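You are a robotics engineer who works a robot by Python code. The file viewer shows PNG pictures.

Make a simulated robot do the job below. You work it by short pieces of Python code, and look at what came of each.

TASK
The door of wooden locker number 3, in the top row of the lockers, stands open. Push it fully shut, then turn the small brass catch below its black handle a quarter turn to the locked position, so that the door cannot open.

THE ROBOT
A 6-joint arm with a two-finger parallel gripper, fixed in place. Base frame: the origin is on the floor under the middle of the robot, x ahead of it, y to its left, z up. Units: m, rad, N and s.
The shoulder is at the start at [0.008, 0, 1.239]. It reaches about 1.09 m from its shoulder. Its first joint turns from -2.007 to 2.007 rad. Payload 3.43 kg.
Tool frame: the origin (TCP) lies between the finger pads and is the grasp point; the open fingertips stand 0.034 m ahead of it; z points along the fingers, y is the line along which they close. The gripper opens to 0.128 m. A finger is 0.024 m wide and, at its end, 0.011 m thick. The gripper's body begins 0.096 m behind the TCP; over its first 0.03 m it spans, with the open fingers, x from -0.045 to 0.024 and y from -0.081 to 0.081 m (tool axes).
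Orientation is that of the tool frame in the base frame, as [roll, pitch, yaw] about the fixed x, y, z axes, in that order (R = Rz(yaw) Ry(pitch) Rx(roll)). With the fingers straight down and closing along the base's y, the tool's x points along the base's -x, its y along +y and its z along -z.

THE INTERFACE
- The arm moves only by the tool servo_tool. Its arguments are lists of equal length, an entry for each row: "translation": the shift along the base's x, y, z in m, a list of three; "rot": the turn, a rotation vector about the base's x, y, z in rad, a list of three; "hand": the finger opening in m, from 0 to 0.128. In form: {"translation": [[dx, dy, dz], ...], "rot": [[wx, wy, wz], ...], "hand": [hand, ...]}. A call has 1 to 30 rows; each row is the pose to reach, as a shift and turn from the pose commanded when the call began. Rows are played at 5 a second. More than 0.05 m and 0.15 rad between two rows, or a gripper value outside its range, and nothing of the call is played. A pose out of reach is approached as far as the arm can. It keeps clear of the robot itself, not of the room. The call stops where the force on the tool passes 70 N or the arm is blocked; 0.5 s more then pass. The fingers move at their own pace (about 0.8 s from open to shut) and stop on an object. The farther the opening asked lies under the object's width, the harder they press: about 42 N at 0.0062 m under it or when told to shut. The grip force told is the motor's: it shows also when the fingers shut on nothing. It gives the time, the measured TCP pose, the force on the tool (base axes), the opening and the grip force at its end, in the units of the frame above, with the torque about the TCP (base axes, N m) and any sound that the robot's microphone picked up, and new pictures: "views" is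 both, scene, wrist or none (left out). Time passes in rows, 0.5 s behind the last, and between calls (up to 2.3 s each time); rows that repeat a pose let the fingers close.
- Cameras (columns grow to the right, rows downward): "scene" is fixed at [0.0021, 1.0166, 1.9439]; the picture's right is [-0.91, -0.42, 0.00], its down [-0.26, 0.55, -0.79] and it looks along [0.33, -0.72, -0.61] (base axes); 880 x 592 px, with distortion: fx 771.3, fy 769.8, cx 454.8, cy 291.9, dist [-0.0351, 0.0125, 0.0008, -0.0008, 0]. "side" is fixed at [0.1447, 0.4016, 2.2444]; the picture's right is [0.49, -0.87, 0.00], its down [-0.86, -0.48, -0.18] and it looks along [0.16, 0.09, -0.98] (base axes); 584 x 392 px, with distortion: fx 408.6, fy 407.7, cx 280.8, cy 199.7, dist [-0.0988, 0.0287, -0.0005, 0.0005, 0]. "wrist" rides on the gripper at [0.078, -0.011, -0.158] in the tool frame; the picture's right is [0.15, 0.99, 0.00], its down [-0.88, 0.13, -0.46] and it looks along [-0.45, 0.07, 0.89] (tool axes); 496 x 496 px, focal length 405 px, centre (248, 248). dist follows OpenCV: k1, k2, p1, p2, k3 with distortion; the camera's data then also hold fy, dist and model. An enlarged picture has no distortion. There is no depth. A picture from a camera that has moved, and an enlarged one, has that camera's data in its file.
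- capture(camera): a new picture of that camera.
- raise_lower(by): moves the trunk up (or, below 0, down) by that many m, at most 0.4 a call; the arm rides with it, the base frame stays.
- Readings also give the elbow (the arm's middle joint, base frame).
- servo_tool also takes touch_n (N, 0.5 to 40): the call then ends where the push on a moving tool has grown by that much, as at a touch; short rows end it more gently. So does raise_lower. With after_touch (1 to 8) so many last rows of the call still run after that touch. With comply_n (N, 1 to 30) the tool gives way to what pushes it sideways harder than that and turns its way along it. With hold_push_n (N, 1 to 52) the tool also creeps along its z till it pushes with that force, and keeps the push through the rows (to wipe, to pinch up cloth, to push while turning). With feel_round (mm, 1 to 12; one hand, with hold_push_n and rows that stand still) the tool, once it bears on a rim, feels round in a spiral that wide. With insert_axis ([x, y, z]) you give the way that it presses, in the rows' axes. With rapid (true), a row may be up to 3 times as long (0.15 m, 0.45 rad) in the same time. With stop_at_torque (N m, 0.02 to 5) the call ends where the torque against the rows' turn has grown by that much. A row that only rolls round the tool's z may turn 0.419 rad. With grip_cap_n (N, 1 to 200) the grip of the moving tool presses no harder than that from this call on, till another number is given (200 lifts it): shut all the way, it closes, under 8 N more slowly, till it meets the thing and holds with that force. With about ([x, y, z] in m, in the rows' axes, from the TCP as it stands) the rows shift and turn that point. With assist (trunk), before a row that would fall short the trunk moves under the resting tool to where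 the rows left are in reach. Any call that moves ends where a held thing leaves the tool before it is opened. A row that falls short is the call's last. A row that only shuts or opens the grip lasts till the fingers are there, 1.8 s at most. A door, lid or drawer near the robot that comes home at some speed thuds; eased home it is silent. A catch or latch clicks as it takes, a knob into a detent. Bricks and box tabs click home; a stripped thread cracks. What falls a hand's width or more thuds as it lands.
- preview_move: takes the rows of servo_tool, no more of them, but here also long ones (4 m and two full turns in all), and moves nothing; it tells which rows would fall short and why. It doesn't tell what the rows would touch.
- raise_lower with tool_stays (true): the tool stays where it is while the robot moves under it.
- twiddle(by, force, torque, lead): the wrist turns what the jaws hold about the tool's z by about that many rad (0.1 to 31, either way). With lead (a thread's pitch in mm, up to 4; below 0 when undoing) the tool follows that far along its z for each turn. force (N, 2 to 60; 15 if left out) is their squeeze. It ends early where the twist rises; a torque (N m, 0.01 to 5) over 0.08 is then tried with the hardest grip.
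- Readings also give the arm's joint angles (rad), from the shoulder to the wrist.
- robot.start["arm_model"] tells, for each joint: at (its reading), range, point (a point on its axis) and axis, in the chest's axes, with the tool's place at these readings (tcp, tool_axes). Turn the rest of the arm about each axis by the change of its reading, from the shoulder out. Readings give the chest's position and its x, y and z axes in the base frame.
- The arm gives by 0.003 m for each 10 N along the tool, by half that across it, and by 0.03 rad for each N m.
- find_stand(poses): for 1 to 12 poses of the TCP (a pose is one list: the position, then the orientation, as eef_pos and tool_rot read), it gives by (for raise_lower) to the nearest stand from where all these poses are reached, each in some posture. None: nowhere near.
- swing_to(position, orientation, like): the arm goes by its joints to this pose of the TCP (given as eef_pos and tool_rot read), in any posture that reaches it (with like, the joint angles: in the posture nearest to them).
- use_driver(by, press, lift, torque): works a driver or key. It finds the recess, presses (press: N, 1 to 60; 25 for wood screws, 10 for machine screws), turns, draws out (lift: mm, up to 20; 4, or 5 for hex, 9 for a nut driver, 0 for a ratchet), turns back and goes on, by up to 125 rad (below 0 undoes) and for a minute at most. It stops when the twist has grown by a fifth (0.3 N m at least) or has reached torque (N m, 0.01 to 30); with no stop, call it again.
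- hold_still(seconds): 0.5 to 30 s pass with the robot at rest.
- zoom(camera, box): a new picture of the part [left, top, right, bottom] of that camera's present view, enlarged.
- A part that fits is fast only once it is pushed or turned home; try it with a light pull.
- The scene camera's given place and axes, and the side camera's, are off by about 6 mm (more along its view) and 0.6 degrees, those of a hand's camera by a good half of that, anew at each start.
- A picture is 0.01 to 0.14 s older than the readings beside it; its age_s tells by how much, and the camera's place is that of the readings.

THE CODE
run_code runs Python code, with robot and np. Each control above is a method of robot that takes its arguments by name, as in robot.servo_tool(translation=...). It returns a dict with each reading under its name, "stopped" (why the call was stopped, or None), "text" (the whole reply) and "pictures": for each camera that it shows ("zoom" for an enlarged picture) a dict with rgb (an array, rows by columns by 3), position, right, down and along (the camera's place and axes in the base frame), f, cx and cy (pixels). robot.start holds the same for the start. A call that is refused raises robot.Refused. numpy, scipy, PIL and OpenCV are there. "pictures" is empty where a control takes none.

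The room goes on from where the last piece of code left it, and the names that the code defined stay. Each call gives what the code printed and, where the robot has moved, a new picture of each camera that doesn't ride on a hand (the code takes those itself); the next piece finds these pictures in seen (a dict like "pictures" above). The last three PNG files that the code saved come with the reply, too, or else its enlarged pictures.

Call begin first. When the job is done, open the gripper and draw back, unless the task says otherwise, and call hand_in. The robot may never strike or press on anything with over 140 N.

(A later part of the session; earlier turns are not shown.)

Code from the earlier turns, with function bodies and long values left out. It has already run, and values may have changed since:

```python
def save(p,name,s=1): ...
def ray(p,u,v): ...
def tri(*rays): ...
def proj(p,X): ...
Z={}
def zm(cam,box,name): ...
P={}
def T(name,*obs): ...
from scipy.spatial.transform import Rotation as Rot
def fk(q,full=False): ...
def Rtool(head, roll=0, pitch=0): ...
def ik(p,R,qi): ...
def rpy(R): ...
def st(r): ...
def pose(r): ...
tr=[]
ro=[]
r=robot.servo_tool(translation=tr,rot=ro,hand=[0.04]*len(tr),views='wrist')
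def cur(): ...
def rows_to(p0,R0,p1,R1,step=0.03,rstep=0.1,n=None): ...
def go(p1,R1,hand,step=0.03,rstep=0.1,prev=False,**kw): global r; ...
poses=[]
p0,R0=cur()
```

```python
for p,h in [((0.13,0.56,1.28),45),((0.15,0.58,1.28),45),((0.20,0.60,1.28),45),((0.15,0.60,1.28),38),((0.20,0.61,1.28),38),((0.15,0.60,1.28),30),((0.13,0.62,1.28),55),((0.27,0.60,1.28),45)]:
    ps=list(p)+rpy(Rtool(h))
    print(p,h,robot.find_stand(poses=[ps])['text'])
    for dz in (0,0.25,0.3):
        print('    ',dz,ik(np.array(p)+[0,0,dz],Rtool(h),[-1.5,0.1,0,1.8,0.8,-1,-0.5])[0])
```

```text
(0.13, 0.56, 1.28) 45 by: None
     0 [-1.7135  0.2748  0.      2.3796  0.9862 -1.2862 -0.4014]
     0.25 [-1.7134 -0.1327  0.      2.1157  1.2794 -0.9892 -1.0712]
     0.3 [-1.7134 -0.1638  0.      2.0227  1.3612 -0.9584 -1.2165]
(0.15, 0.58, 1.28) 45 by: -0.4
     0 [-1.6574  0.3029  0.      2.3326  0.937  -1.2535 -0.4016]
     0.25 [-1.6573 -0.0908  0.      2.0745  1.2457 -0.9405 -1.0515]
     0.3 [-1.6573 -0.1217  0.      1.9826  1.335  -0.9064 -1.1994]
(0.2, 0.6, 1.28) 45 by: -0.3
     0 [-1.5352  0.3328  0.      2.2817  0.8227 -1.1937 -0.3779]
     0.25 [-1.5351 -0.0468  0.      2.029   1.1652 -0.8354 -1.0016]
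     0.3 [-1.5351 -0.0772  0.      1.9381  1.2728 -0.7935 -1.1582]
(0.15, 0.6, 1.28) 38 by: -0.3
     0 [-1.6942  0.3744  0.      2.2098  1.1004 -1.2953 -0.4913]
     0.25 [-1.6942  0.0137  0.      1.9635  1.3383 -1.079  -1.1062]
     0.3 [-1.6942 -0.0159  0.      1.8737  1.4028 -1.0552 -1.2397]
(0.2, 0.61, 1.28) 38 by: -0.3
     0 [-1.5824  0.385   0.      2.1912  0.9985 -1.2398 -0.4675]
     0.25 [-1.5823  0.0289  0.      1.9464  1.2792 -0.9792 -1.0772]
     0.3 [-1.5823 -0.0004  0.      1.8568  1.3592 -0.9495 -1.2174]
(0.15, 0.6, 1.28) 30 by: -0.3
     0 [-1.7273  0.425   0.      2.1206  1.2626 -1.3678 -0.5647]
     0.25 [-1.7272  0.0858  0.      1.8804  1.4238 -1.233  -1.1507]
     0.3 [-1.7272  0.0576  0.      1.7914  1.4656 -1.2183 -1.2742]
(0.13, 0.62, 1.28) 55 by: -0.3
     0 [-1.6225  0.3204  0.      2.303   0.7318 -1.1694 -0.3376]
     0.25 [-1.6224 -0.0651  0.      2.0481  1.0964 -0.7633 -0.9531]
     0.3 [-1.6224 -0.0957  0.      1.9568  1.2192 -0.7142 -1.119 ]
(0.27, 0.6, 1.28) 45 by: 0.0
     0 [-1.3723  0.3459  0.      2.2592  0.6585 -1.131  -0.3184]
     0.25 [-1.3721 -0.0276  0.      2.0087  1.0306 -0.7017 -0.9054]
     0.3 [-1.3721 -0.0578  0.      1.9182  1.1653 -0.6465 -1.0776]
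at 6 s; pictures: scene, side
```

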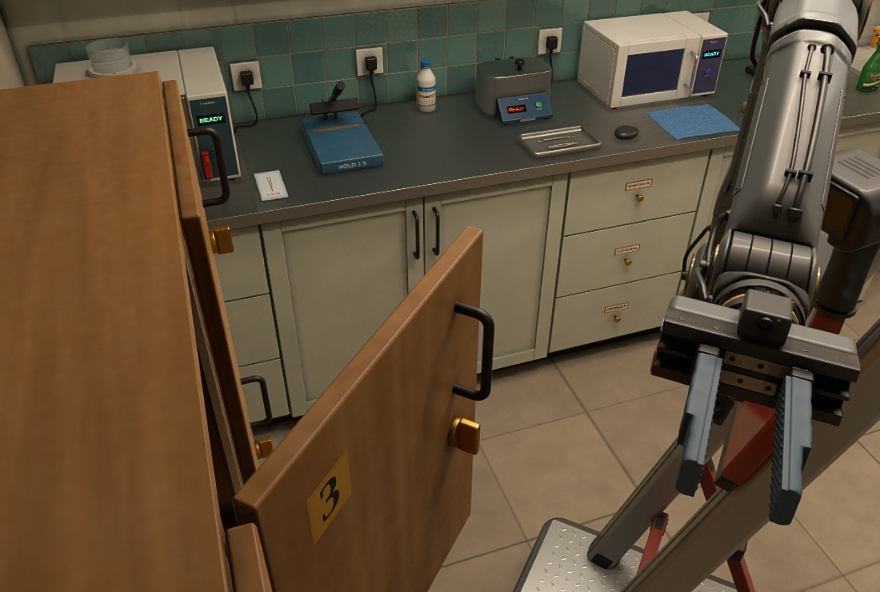

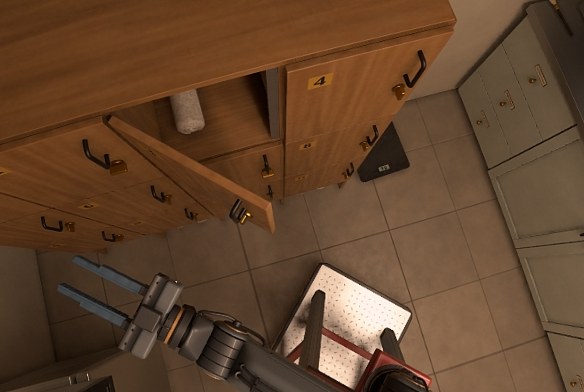

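```python
r=robot.raise_lower(by=-0.33);print(r['text'])
chest=np.array(r['chest position'])
go([0.145,0.59,1.29],Rtool(33),0.0,prev=True)
```

```text
time: 8.8
eef_pos: [0.0092, 0.6705, 1.4143]
tool_rot: [0.017, 1.398, 1.636]
ft_force: [0.0, -0.1, 0.8]
moment: [0.02, -0.01, -0.02]
width: 0.0396
grasp_force: 0.1
joint angles: [-1.649, -0.047, 0.0, 2.002, 0.056, -0.559, -0.051]
elbow: [0.0541, 0.0218, 1.4933]
out of reach, approached as far as the arm can: row 1 (row 1: the arm would meet the robot's body; short by 0.158 m and 0.0 rad)
the forearm leant on something, up to 7 N
trunk travel left (down, up): [-0.583, 0.207]
chest position: [0.0544, -0.0005, 1.0694]
chest axes: [[1.0, 0.0, 0.0], [0.0, 1.0, -0.0001], [0.0, 0.0001, 1.0]]
the hand was carried 0.035 m aside
[-1.6778 -0.0588  0.      2.0343  0.2804 -0.5825 -0.2504] 0.0
[-1.7063 -0.063   0.      2.0573  0.482  -0.6279 -0.4251] 0.0
[-1.7337 -0.061   0.      2.0737  0.6548 -0.6897 -0.568 ] 0.0
[-1.7591 -0.053   0.      2.0838  0.7998 -0.7623 -0.68  ] 0.0
[-1.7816 -0.0396  0.      2.088   0.9214 -0.8411 -0.7659] 0.0
[-1.8006 -0.0212  0.      2.0866  1.025  -0.9225 -0.8309] 0.0
[-1.8153  0.0016  0.      2.0803  1.1149 -1.0039 -0.88  ] 0.0
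[-1.8257  0.0282  0.      2.0693  1.1948 -1.0836 -0.9168] 0.0
[-1.8314  0.058   0.      2.0542  1.2671 -1.1606 -0.9444] 0.0
[-1.8325  0.0903  0.      2.0355  1.3337 -1.2342 -0.9649] 0.0
[-1.829   0.1248  0.      2.0134  1.3959 -1.3041 -0.9802] 0.0
would fall short: row 1, 2, 3, 4, 5, 6, 7, 8, 9, 10, 11 (row 1: the arm would meet the robot's body; short by 0.017 m and 0.087 rad; the last pose is in reach with the trunk moved by -0.1 m; with assist the robot looks for a place from which the rows are in reach)
at 9 s; pictures: scene, side
```

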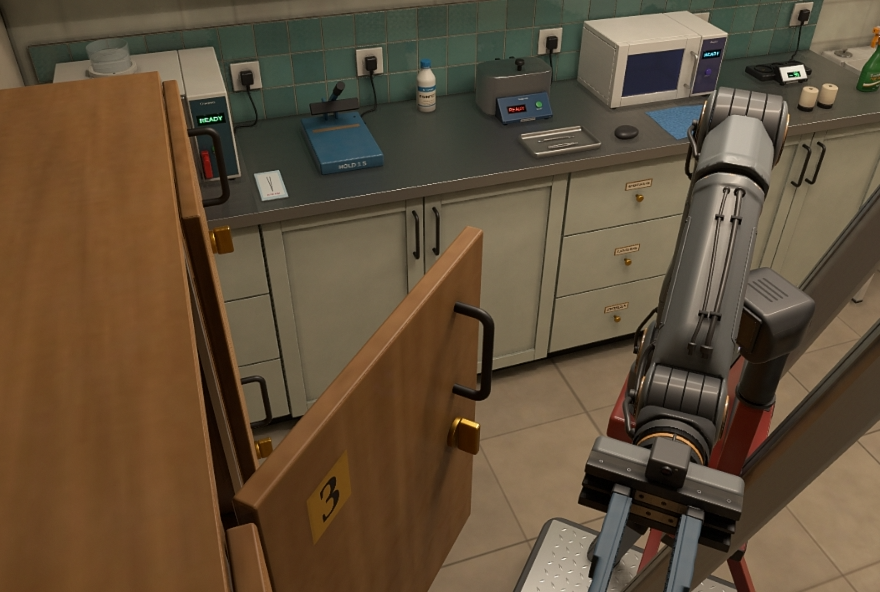

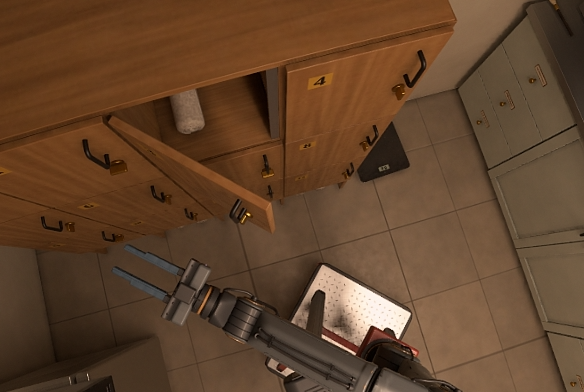

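```python
p0,R0=cur()
go(p0+[0.04,0.0,0.11],Rtool(88),0.0,step=0.02,rstep=0.05);print(r['text'])
```

```text
t 10.6 stopped None pos [0.0514, 0.6704, 1.5241] rot [-0.525, 1.566, 1.01] F [0.4, -0.6, 0.4] M [0.02, 0.01, 0.04] w 0.0 g 28.3 q [-1.599, -0.099, 0.0, 1.696, 1.124, -0.07, -1.126]
   joints allow a turn about the tool's z of [4.538, -1.92]
time: 10.6
eef_pos: [0.0514, 0.6704, 1.5241]
tool_rot: [-0.525, 1.566, 1.01]
ft_force: [0.4, -0.6, 0.4]
moment: [0.02, 0.01, 0.04]
width: 0.0
grasp_force: 28.3
joint angles: [-1.599, -0.099, 0.0, 1.696, 1.124, -0.07, -1.126]
elbow: [0.0543, -0.0011, 1.4939]
joints allow a turn about the tool's z of: [4.538, -1.92]
trunk travel left (down, up): [-0.583, 0.207]
chest position: [0.0544, -0.0004, 1.0694]
chest axes: [[1.0, 0.0, 0.0], [0.0, 1.0, -0.0002], [0.0, 0.0002, 1.0]]
at 11 s; pictures: scene, side
```

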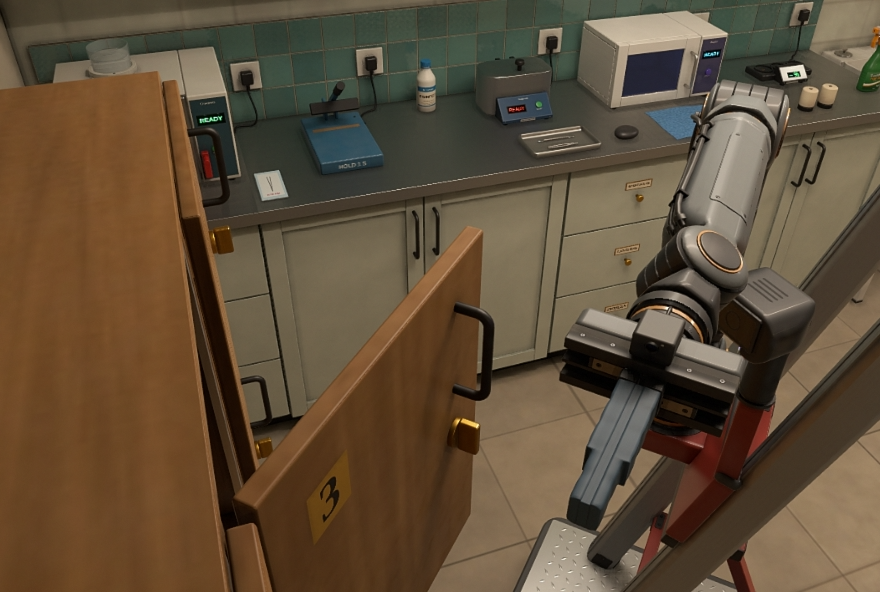

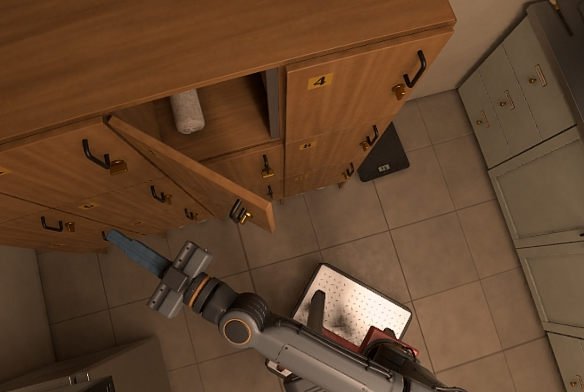

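```python
go([0.15,0.615,1.50],Rtool(30,0,5),0.0,prev=True,step=0.02,rstep=0.07)
go([0.15,0.615,1.45],Rtool(30,0,5),0.0,prev=True,step=0.04,rstep=0.15)
go([0.15,0.615,1.42],Rtool(30,0,5),0.0,prev=True,step=0.04,rstep=0.15)
```

```text
[-1.6238 -0.1037  0.      1.6977  1.4353 -0.1576 -1.4329] 0.0
[-1.6483 -0.1054  0.      1.6998  1.5083 -0.2485 -1.5013] 0.0
[-1.6721 -0.104   0.      1.6986  1.5435 -0.3393 -1.5318] 0.0
[-1.6949 -0.0994  0.      1.6943  1.565  -0.4292 -1.5484] 0.0
[-1.7163 -0.0918  0.      1.6868  1.5802 -0.5179 -1.5584] 0.0
[-1.7359 -0.0815  0.      1.6765  1.592  -0.6048 -1.5649] 0.0
[-1.7536 -0.0685  0.      1.6633  1.6019 -0.6899 -1.5694] 0.0
[-1.7692 -0.0532  0.      1.6474  1.6107 -0.7728 -1.5727] 0.0
[-1.7824 -0.0356  0.      1.6289  1.6188 -0.8535 -1.5753] 0.0
[-1.7933 -0.0161  0.      1.608   1.6264 -0.9319 -1.5776] 0.0
[-1.8018  0.0053  0.      1.5848  1.6338 -1.0079 -1.5798] 0.0
[-1.8079  0.0282  0.      1.5594  1.6408 -1.0816 -1.5822] 0.0
[-1.8117  0.0526  0.      1.5318  1.6476 -1.153  -1.5847] 0.0
[-1.8132  0.0783  0.      1.5022  1.6541 -1.2223 -1.5877] 0.0
[-1.8125  0.1052  0.      1.4707  1.6602 -1.2895 -1.5911] 0.0
every row is in reach
[-1.6518 -0.1065  0.      1.7179  1.4518 -0.263  -1.442 ] 0.0
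[-1.7012 -0.0994  0.      1.7283  1.5007 -0.4559 -1.4747] 0.0
[-1.7438 -0.0787  0.      1.7245  1.5284 -0.642  -1.482 ] 0.0
[-1.777  -0.0462  0.      1.7078  1.5519 -0.8183 -1.4813] 0.0
[-1.7996 -0.004   0.      1.6797  1.5753 -0.9836 -1.4773] 0.0
[-1.8113  0.0457  0.      1.6413  1.5998 -1.1376 -1.4721] 0.0
[-1.8125  0.1012  0.      1.5941  1.6252 -1.2809 -1.467 ] 0.0
every row is in reach
[-1.6518 -0.1071  0.      1.7286  1.4146 -0.2644 -1.4034] 0.0
[-1.7012 -0.1     0.      1.7492  1.4595 -0.4578 -1.4289] 0.0
[-1.7438 -0.0789  0.      1.7551  1.4878 -0.6439 -1.4313] 0.0
[-1.777  -0.0457  0.      1.7479  1.514  -0.8199 -1.4258] 0.0
[-1.7996 -0.0024  0.      1.7286  1.5416 -0.9843 -1.4165] 0.0
[-1.8113  0.0487  0.      1.6989  1.5717 -1.1367 -1.4054] 0.0
[-1.8125  0.1056  0.      1.66    1.6041 -1.2778 -1.3937] 0.0
every row is in reach
at 11 s; pictures: scene, side
```

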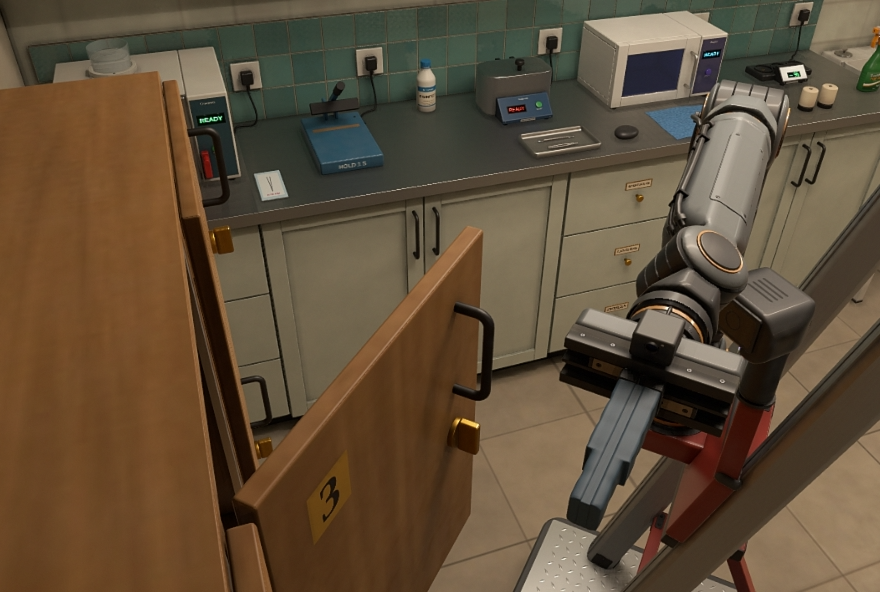

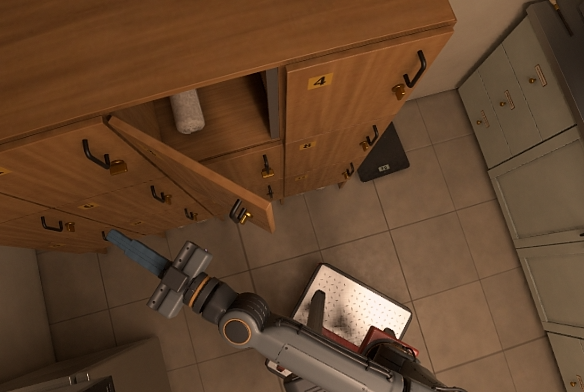

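```python
go([0.15,0.61,1.48],Rtool(30,0,5),0.0,step=0.02,rstep=0.06,views='wrist');print(r['text'])
Z['w2']=r['pictures']['wrist'];save(Z['w2'],'w2.png',1.5)
```

```text
t 14.5 stopped None pos [0.1513, 0.609, 1.4796] rot [3.1, 1.487, -2.655] F [-0.8, 0.5, 0.4] M [0.04, -0.04, -0.02] w 0.0 g 28.4 q [-1.815, 0.084, 0.0, 1.546, 1.641, -1.283, -1.531]
   joints allow a turn about the tool's z of [4.538, -1.396]
time: 14.5
eef_pos: [0.1513, 0.609, 1.4796]
tool_rot: [3.1, 1.487, -2.655]
ft_force: [-0.8, 0.5, 0.4]
moment: [0.04, -0.04, -0.02]
width: 0.0
grasp_force: 28.4
joint angles: [-1.815, 0.084, 0.0, 1.546, 1.641, -1.283, -1.531]
elbow: [0.0385, 0.0735, 1.4886]
joints allow a turn about the tool's z of: [4.538, -1.396]
trunk travel left (down, up): [-0.585, 0.205]
chest position: [0.0544, -0.0005, 1.0694]
chest axes: [[1.0, 0.0, 0.0], [0.0, 1.0, -0.0001], [0.0, 0.0001, 1.0]]
at 14 s; pictures: scene, side, w2.png
```

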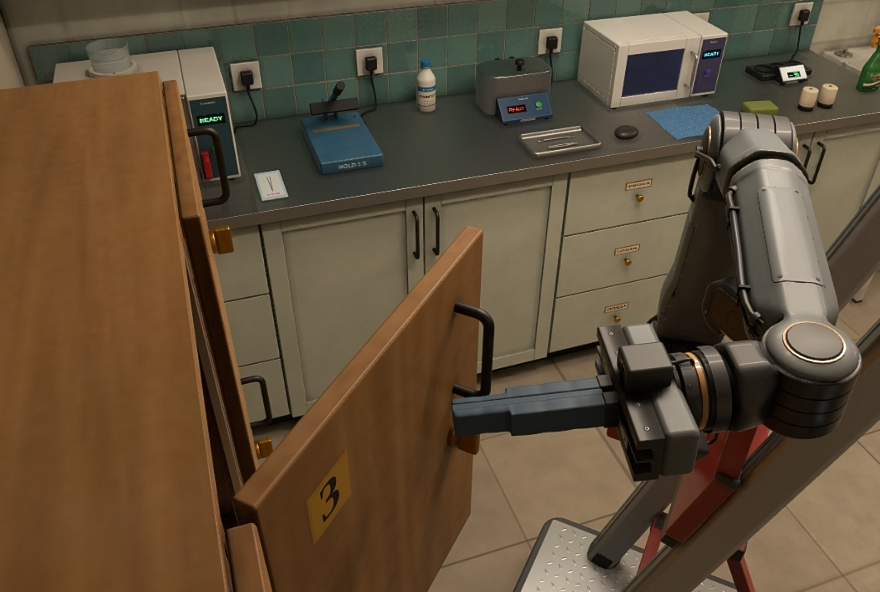

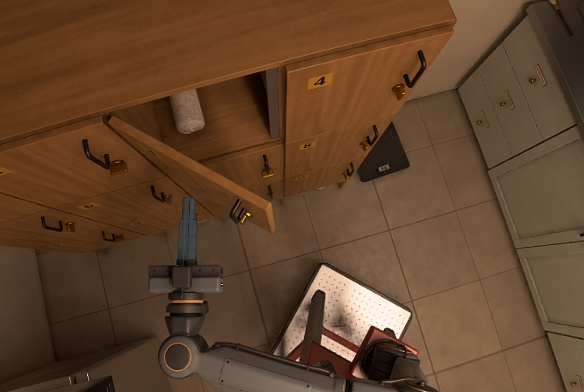

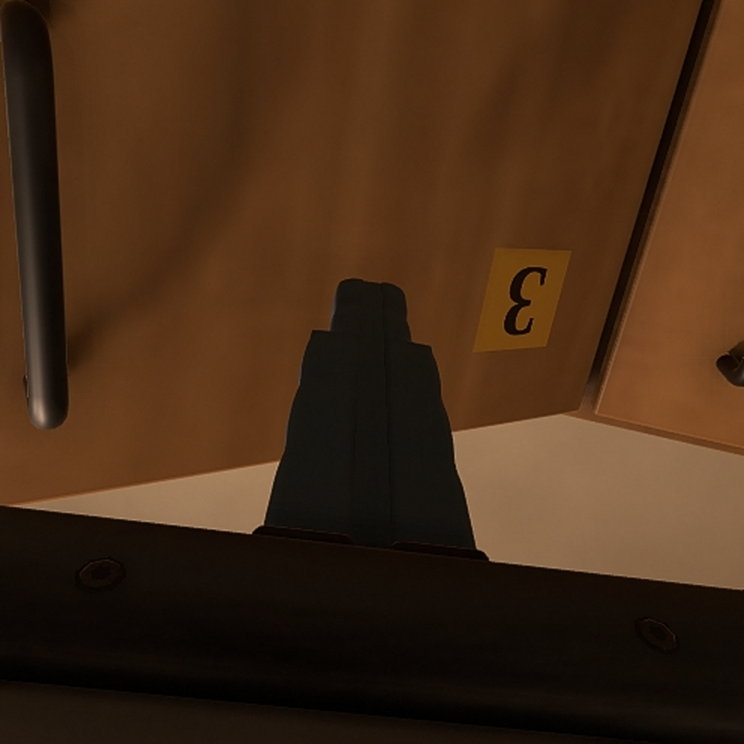

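```python
H=np.array([0.229,0.806]);rad=0.19
def arc_pose(th):
    t=np.radians(th);tip=np.r_[H+rad*np.array([np.sin(t),-np.cos(t)]),1.477]
    hd=30+14.4*np.clip(th,0,44.4)/44.4
    R=Rtool(hd,0,5);return tip-0.034*R[:,2],R
def path(ps,hand,prev=False,**kw):
    global r
    p0,R0=cur();tr=[(p-p0).tolist() for p,R in ps];ro=[Rot.from_matrix(R@R0.T).as_rotvec().tolist() for p,R in ps]
    if prev:
        q=np.array(r['joint angles'])
        for p,R in ps: q,e=ik(p,R,q)
        print(q,e,robot.preview_move(translation=tr,rot=ro,hand=[hand]*len(tr))['text']);return
    r=robot.servo_tool(translation=tr,rot=ro,hand=[hand]*len(tr),**kw);st(r);return r
ps=[arc_pose(t) for t in np.arange(-12,28.1,1.6)]
path(ps,0.0,prev=True)
path(ps,0.0,touch_n=12,views='wrist');print(r['text'])
save(r['pictures']['wrist'],'w.png',1.5)
```

```text
[-1.4765 -0.0026  0.      1.6421  1.6259 -0.792  -1.5609] 6.62760890172047e-09 every row is in reach
t 20.8 stopped None pos [0.29, 0.6185, 1.48] rot [-3.13, 1.48, -2.451] F [-0.1, 0.6, -0.3] M [0.01, 0.0, -0.02] w 0.0 g 28.4 q [-1.482, 0.002, 0.0, 1.637, 1.63, -0.801, -1.566]
   joints allow a turn about the tool's z of [4.538, -1.396]
time: 20.8
eef_pos: [0.29, 0.6185, 1.48]
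tool_rot: [-3.13, 1.48, -2.451]
ft_force: [-0.1, 0.6, -0.3]
moment: [0.01, 0.0, -0.02]
width: 0.0
grasp_force: 28.4
joint angles: [-1.482, 0.002, 0.0, 1.637, 1.63, -0.801, -1.566]
elbow: [0.0593, 0.0436, 1.4887]
joints allow a turn about the tool's z of: [4.538, -1.396]
trunk travel left (down, up): [-0.585, 0.205]
chest position: [0.0544, -0.0004, 1.0694]
chest axes: [[1.0, 0.0, 0.0], [0.0, 1.0, -0.0002], [0.0, 0.0002, 1.0]]
at 21 s; pictures: scene, side, w.png
```

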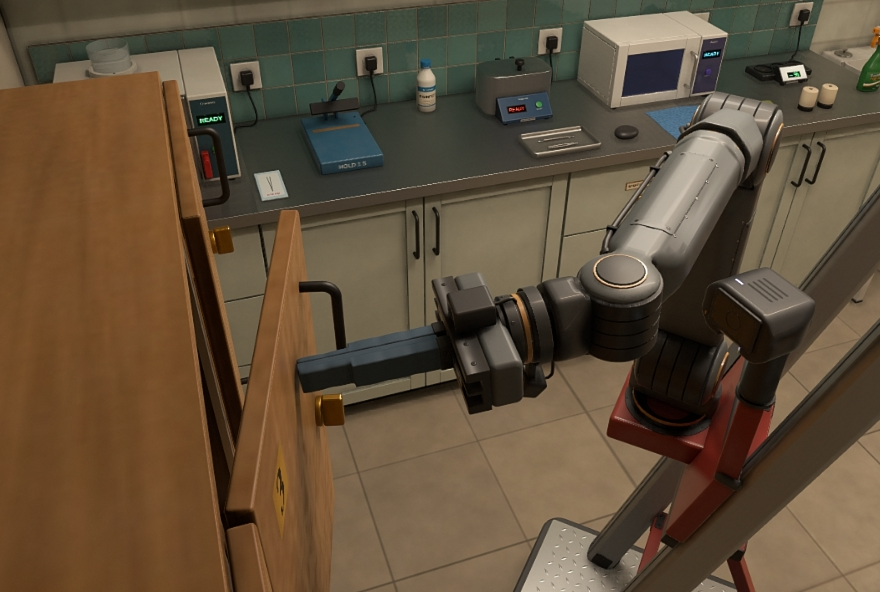

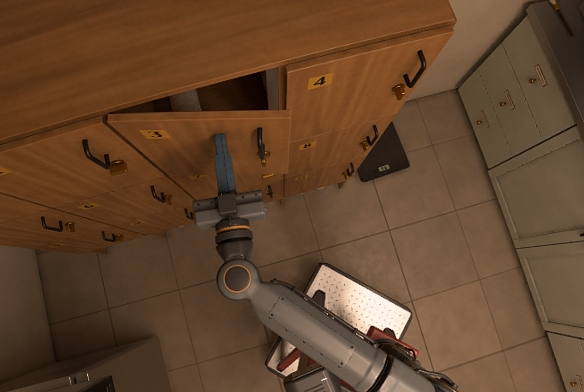

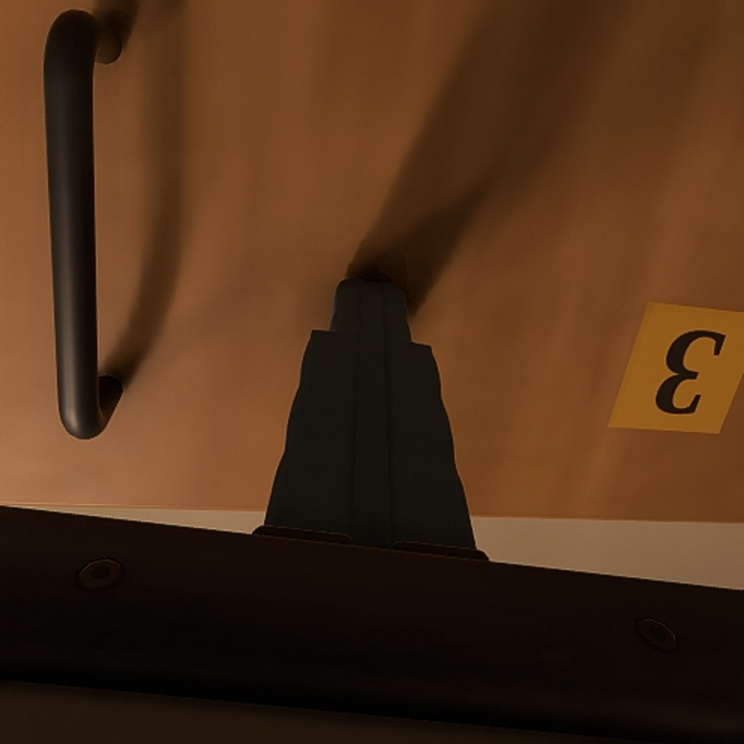

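```python
ps=[arc_pose(t) for t in np.arange(29,49.1,0.7)]
print(len(ps))
path(ps,0.0,touch_n=8,views='wrist');print(r['text'])
save(r['pictures']['wrist'],'w.png',1.5)
p,R=cur();tip=p+0.034*R[:,2];print(tip,np.degrees(np.arctan2(tip[0]-H[0],H[1]-tip[1])))
zm('side',[90,40,330,200],'d1');zm('scene',[130,130,400,592],'d2')
```

```text
29
t 26.4 stopped stopped in row 26: the force on the tool changed by as much as was asked; the commanded pose now lies on the row's line, as far along as the tool got pos [0.3376, 0.6446, 1.4788] rot [-3.072, 1.487, -2.296] F [-3.0, -1.7, -0.9] M [0.0, -0.01, 0.05] w 0.0 g 29.1 q [-1.353, 0.045, 0.0, 1.593, 1.621, -0.574, -1.581]
   joints allow a turn about the tool's z of [4.538, -1.396]
   heard click
   stopped in row 26 the force on the tool changed by as much as was asked; the commanded pose now lies on the row's line, as far along as the tool got
time: 26.4
eef_pos: [0.3376, 0.6446, 1.4788]
tool_rot: [-3.072, 1.487, -2.296]
ft_force: [-3.0, -1.7, -0.9]
moment: [0.0, -0.01, 0.05]
width: 0.0
grasp_force: 29.1
joint angles: [-1.353, 0.045, 0.0, 1.593, 1.621, -0.574, -1.581]
elbow: [0.0682, 0.0596, 1.4875]
joints allow a turn about the tool's z of: [4.538, -1.396]
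trunk travel left (down, up): [-0.585, 0.205]
chest position: [0.0543, -0.0006, 1.0694]
chest axes: [[1.0, 0.0, 0.0002], [0.0, 1.0, 0.0], [-0.0002, 0.0, 1.0]]
heard: click
stopped in row 26: the force on the tool changed by as much as was asked; the commanded pose now lies on the row's line, as far along as the tool got
[0.3618 0.6683 1.476 ] 43.96485884872298
at 26 s; pictures: scene, side, w.png, d1.png, d2.png
```

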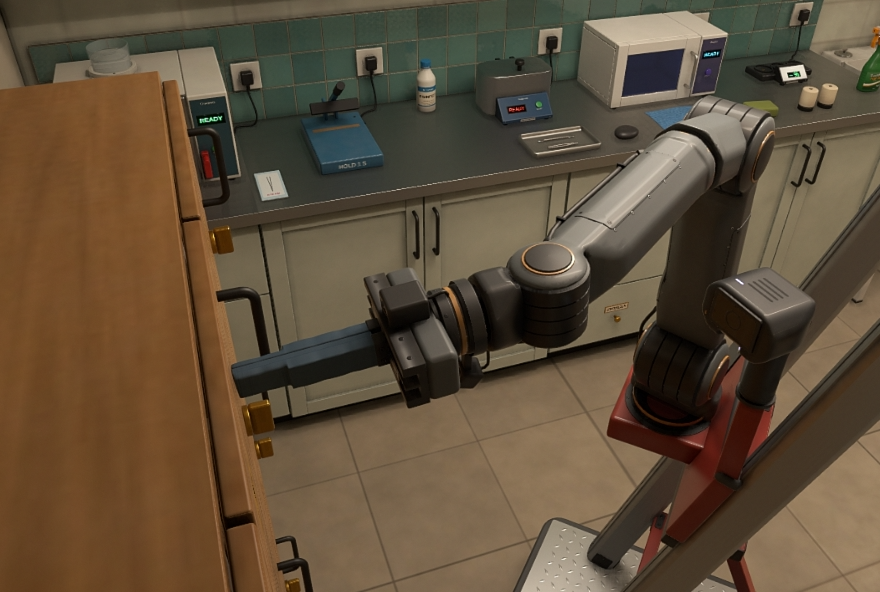

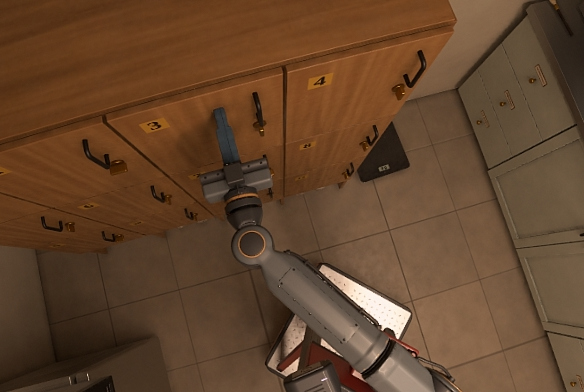

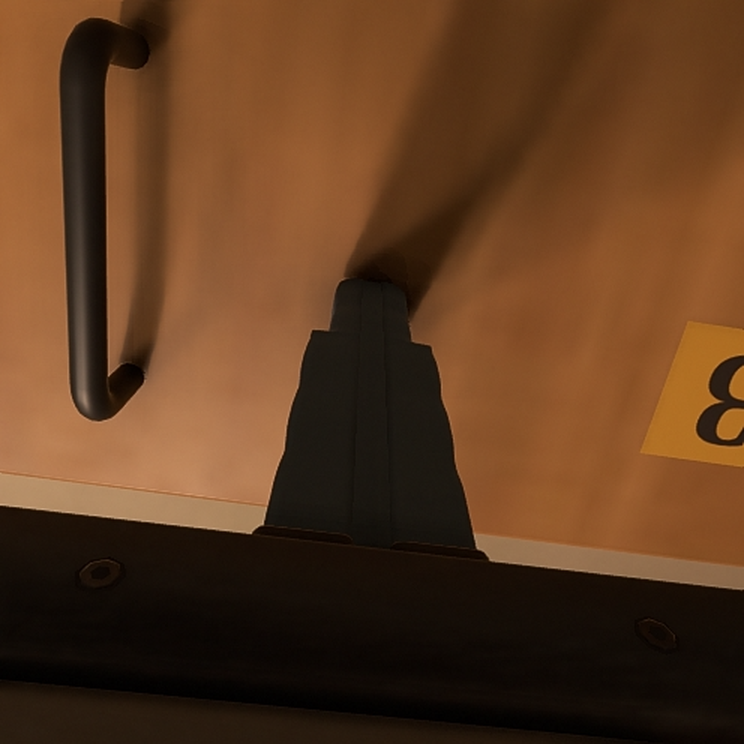

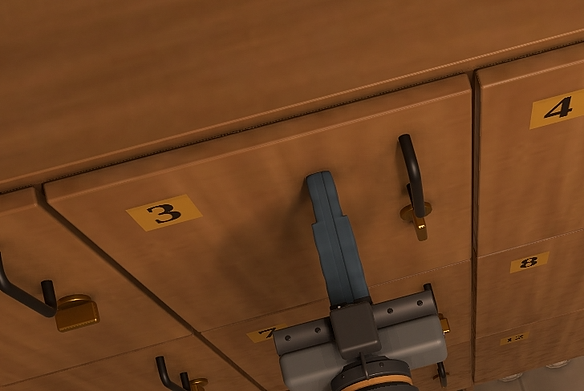

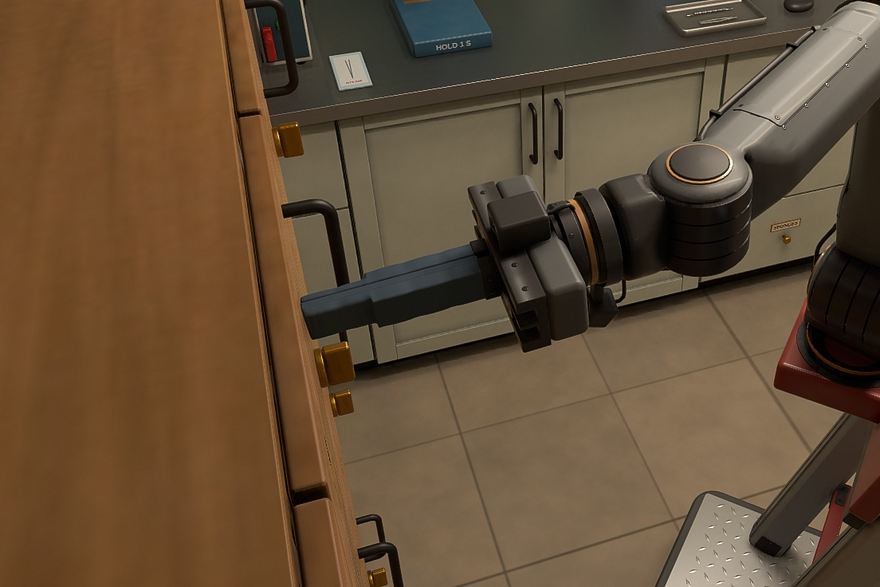

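```python
nin=np.array([0.7144,0.6998,0]);uu=np.array([0.6998,-0.7144,0]);up=np.array([0,0,1.])
p,R=cur();plane=(p+0.034*R[:,2])@nin+0.001;print(plane)
go(p-0.085*nin,R,0.0,step=0.015)
zm('side',[220,60,320,160],'e1');zm('scene',[170,200,330,460],'e2')
C=np.array([0.423,0.608,1.355])
for ch in ([0.0544,0,1.0694],[0.03,0,1.17],[0.0075,0,1.2388]):
    chest=np.array(ch)
    for d in (0.14,0.04):
        print(ch,d,ik(C-d*nin,Rtool(44.4),[-1.2,0.1,0,1.8,0.8,-0.7,-0.5]))
chest=np.array(r['chest position'])
```

```text
0.72715526941088
t 28.0 stopped None pos [0.2767, 0.5872, 1.4799] rot [-3.072, 1.487, -2.297] F [-0.8, -0.8, 0.2] M [-0.02, 0.0, 0.0] w 0.0 g 29.0 q [-1.466, -0.117, 0.0, 1.765, 1.609, -0.688, -1.557]
   joints allow a turn about the tool's z of [4.538, -1.396]
[0.0544, 0, 1.0694] 0.14 (array([-1.3099, -0.2268,  0.    ,  2.2155,  0.9704, -0.6659, -0.8546]), np.float64(3.689793427347345e-11))
[0.0544, 0, 1.0694] 0.04 (array([-1.1925, -0.0136,  0.    ,  2.0075,  0.8244, -0.5853, -0.7337]), np.float64(6.164839121088901e-14))
[0.03, 0, 1.17] 0.14 (array([-1.2432, -0.0879,  0.    ,  2.3525,  0.6692, -0.8146, -0.4975]), np.float64(7.428079378195309e-14))
[0.03, 0, 1.17] 0.04 (array([-1.1416,  0.1158,  0.    ,  2.1217,  0.5558, -0.747 , -0.4278]), np.float64(1.4840149340119635e-15))
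[0.0075, 0, 1.2388] 0.14 (array([-1.1842,  0.0573,  0.    ,  2.4043,  0.5088, -0.9558, -0.3116]), np.float64(8.138419755777006e-10))
[0.0075, 0, 1.2388] 0.04 (array([-1.0966,  0.2418,  0.    ,  2.1576,  0.4247, -0.8745, -0.2825]), np.float64(7.510711739714313e-14))
at 28 s; pictures: scene, side, e1.png, e2.png
```

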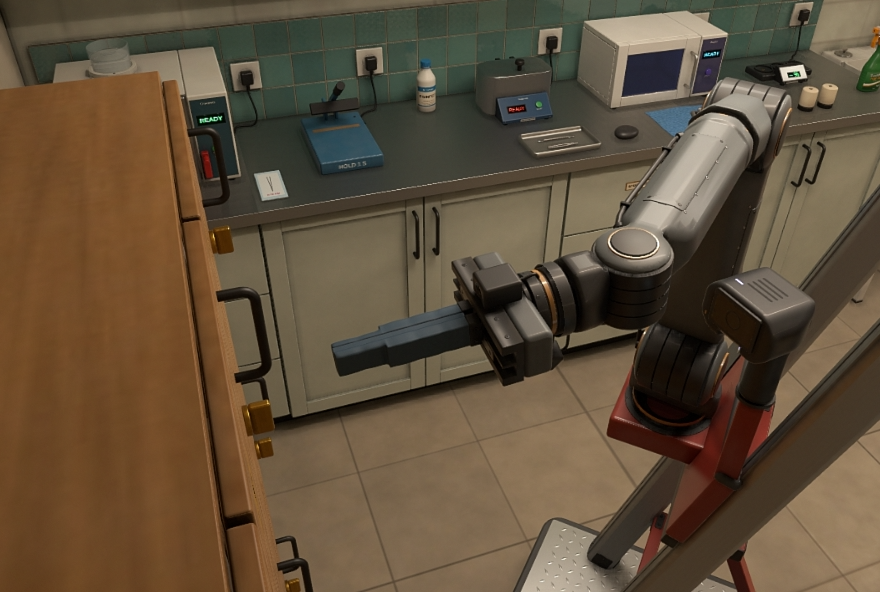

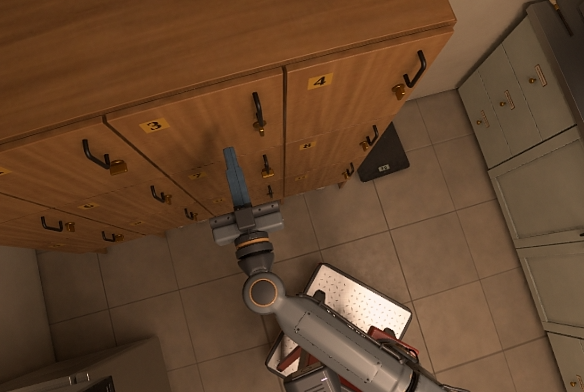

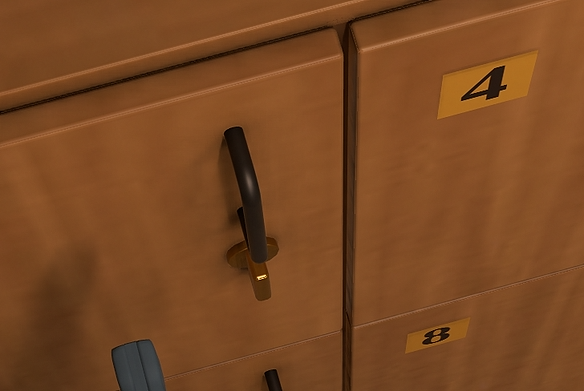

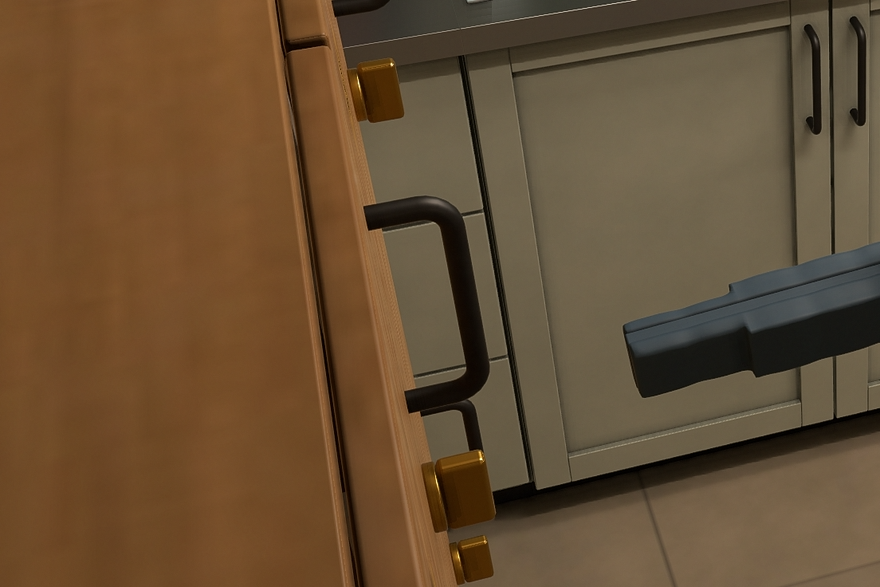

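```python
T('c_top_out',('e1',261,281),('e2',483,456))
T('c_bot_out',('e1',264,299),('e2',494,515))
T('h_top',('e1',234,134),('e2',366,217))
T('h_bot',('e1',243,212),('e2',408,401))
for k in ('c_top_out','c_bot_out','h_top','h_bot'): print(k,P[k]@uu,P[k]@nin-plane,P[k][2])
cu=P['c_top_out']@uu;cz=(P['c_top_out'][2]+P['c_bot_out'][2])/2
def at(u,d,z): return u*uu+(plane-d)*nin+z*up   # d: distance out from the door face
go(at(cu,0.11,cz),Rtool(44.4),0.04,prev=True)
go(at(cu-0.04,0.13,cz-0.03),Rtool(44.4),0.04,prev=True)
```

```text
c_top_out [0.4025 0.5937 1.3744] [0.0033 0.0033]
c_bot_out [0.4038 0.5945 1.3357] [0.0023 0.0023]
h_top [0.4201 0.6117 1.5188] [0.0034 0.0034]
h_bot [0.4199 0.6129 1.4186] [0.0035 0.0035]
c_top_out -0.14249200710328777 -0.024141495776747957 1.3744313676533786
c_bot_out -0.14211945080347607 -0.022679107210204275 1.3357442651471247
h_top -0.14300688201296097 0.0010729553565944627 1.5187890088464149
h_bot -0.14402675512863775 0.0017686259274779514 1.4186266594848342
[-1.4373 -0.1319  0.      1.8351  1.5144 -0.6618 -1.4501] 0.0
[-1.408  -0.1459  0.      1.9061  1.4085 -0.6417 -1.3324] 0.0
[-1.3776 -0.1556  0.      1.9733  1.2947 -0.6293 -1.208 ] 0.0
[-1.346  -0.161   0.      2.0368  1.1749 -0.6256 -1.079 ] 0.0
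[-1.3133 -0.1617  0.      2.0967  1.0522 -0.6314 -0.9482] 0.0
[-1.2796 -0.1575  0.      2.1529  0.9301 -0.6473 -0.8193] 0.0
every row is in reach
[-1.4552 -0.1278  0.      1.843   1.5032 -0.6802 -1.4326] 0.0
[-1.4445 -0.1368  0.      1.9213  1.3929 -0.6811 -1.3034] 0.0
[-1.4335 -0.1407  0.      1.9952  1.2831 -0.6914 -1.1749] 0.0
[-1.422  -0.1392  0.      2.0649  1.1763 -0.7112 -1.0494] 0.0
[-1.4101 -0.1321  0.      2.1306  1.0748 -0.7403 -0.9291] 0.0
[-1.3978 -0.119   0.      2.1923  0.9802 -0.7786 -0.8157] 0.0
every row is in reach
at 28 s; pictures: scene, side
```

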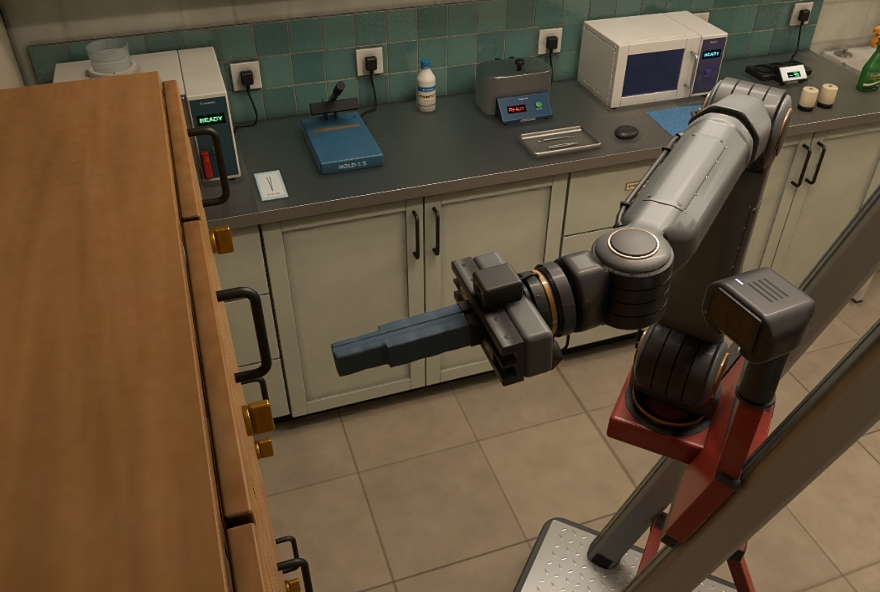

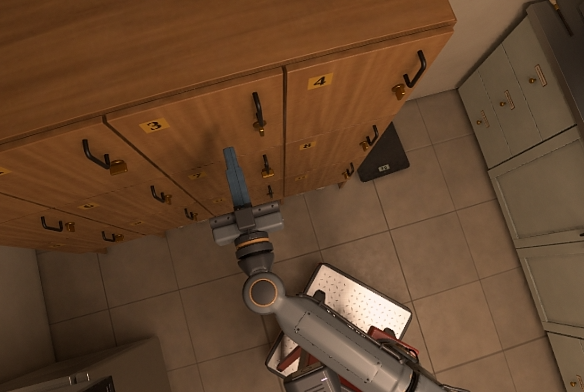

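```python
go(at(cu,0.11,cz),Rtool(44.4),0.04,step=0.02,views='wrist');print(r['text'])
Z['w3']=r['pictures']['wrist'];save(Z['w3'],'w3.png',1.5)
print(proj(Z['w3'],P['c_top_out']),proj(Z['w3'],P['c_bot_out']))
c=proj(Z['w3'],at(cu,0.02,cz));zm('wrist',[int(c[0]-60),int(c[1]-60),int(c[0]+60),int(c[1]+60)],'w3z')
```

```text
t 30.0 stopped None pos [0.3409, 0.5328, 1.3543] rot [2.69, 1.566, -2.816] F [-0.7, 1.4, -0.4] M [0.02, 0.0, -0.01] w 0.0399 g 0.1 q [-1.279, -0.162, 0.0, 2.155, 0.934, -0.639, -0.82]
   joints allow a turn about the tool's z of [3.84, -2.094]
time: 30.0
eef_pos: [0.3409, 0.5328, 1.3543]
tool_rot: [2.69, 1.566, -2.816]
ft_force: [-0.7, 1.4, -0.4]
moment: [0.02, 0.0, -0.01]
width: 0.0399
grasp_force: 0.1
joint angles: [-1.279, -0.162, 0.0, 2.155, 0.934, -0.639, -0.82]
elbow: [0.0473, -0.0269, 1.4908]
joints allow a turn about the tool's z of: [3.84, -2.094]
trunk travel left (down, up): [-0.585, 0.205]
chest position: [0.0544, -0.0005, 1.0694]
chest axes: [[1.0, 0.0, 0.0], [0.0, 1.0, -0.0001], [0.0, 0.0001, 1.0]]
[242.8661 210.1162] [251.0873 150.5884]
at 30 s; pictures: scene, side, w3.png, w3z.png
```

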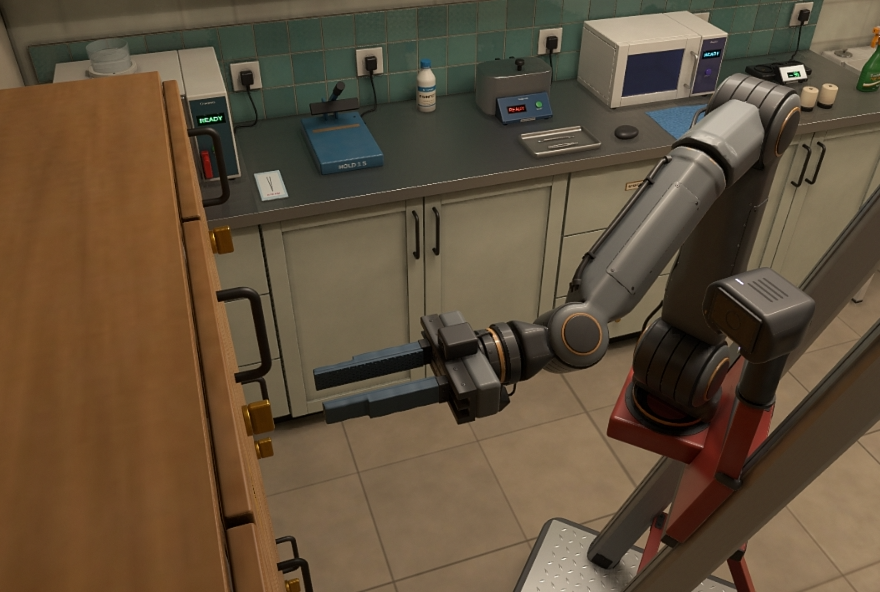

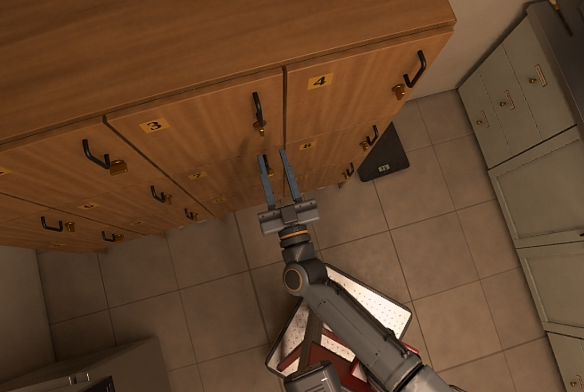

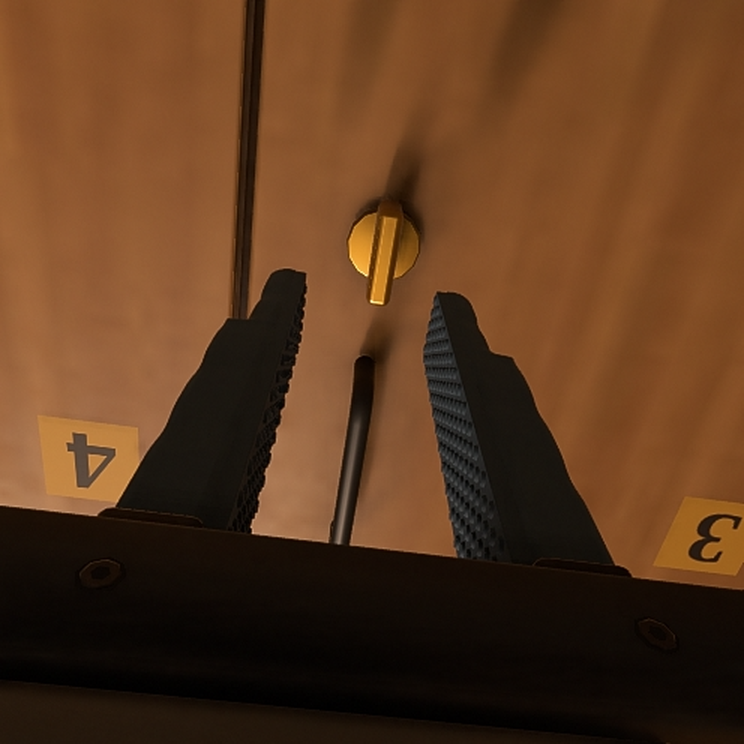

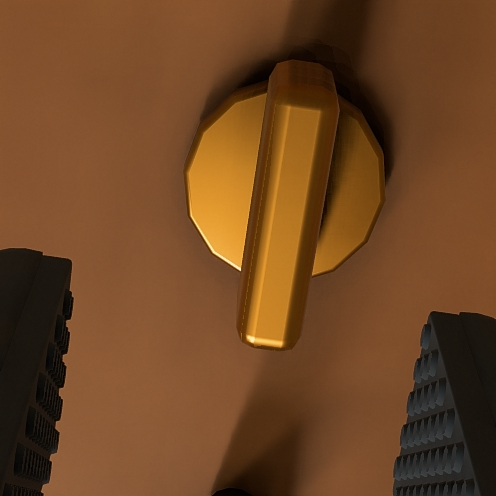

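```python
def onplane(p,u,v,d):
    o,dv=ray(p,u,v);t=((plane-d)-o@nin)/(dv@nin);X=o+t*dv;return np.array([X@uu,d,X[2]])
print('disc',onplane(Z['w3z'],286,180,0.006))
print('wing bot',onplane(Z['w3z'],303,104,0.027),'wing top',onplane(Z['w3z'],266,347,0.027))
print('disc L/R',onplane(Z['w3z'],186,172,0.006),onplane(Z['w3z'],385,190,0.006))
go(at(cu-0.003,0.075,cz-0.025),Rtool(44.4),0.04,step=0.015,views='wrist')
Z['w4']=r['pictures']['wrist'];save(Z['w4'],'w4.png',1.5)
c=proj(Z['w4'],at(cu-0.003,0.02,1.352));zm('wrist',[int(c[0]-70),int(c[1]-70),int(c[0]+70),int(c[1]+70)],'w4z')
```

```text
disc [-0.1474  0.006   1.3469]
wing bot [-0.1468  0.027   1.3301] wing top [-0.147   0.027   1.3677]
disc L/R [-0.1314  0.006   1.348 ] [-0.1634  0.006   1.3463]
t 31.0 stopped None pos [0.3657, 0.5606, 1.3297] rot [-0.304, 1.569, 0.477] F [-0.2, 0.3, -0.5] M [0.01, -0.02, -0.02] w 0.0399 g 0.0 q [-1.243, -0.061, 0.0, 2.122, 0.815, -0.663, -0.698]
   joints allow a turn about the tool's z of [3.665, -2.269]
at 31 s; pictures: scene, side, w4.png, w4z.png
```

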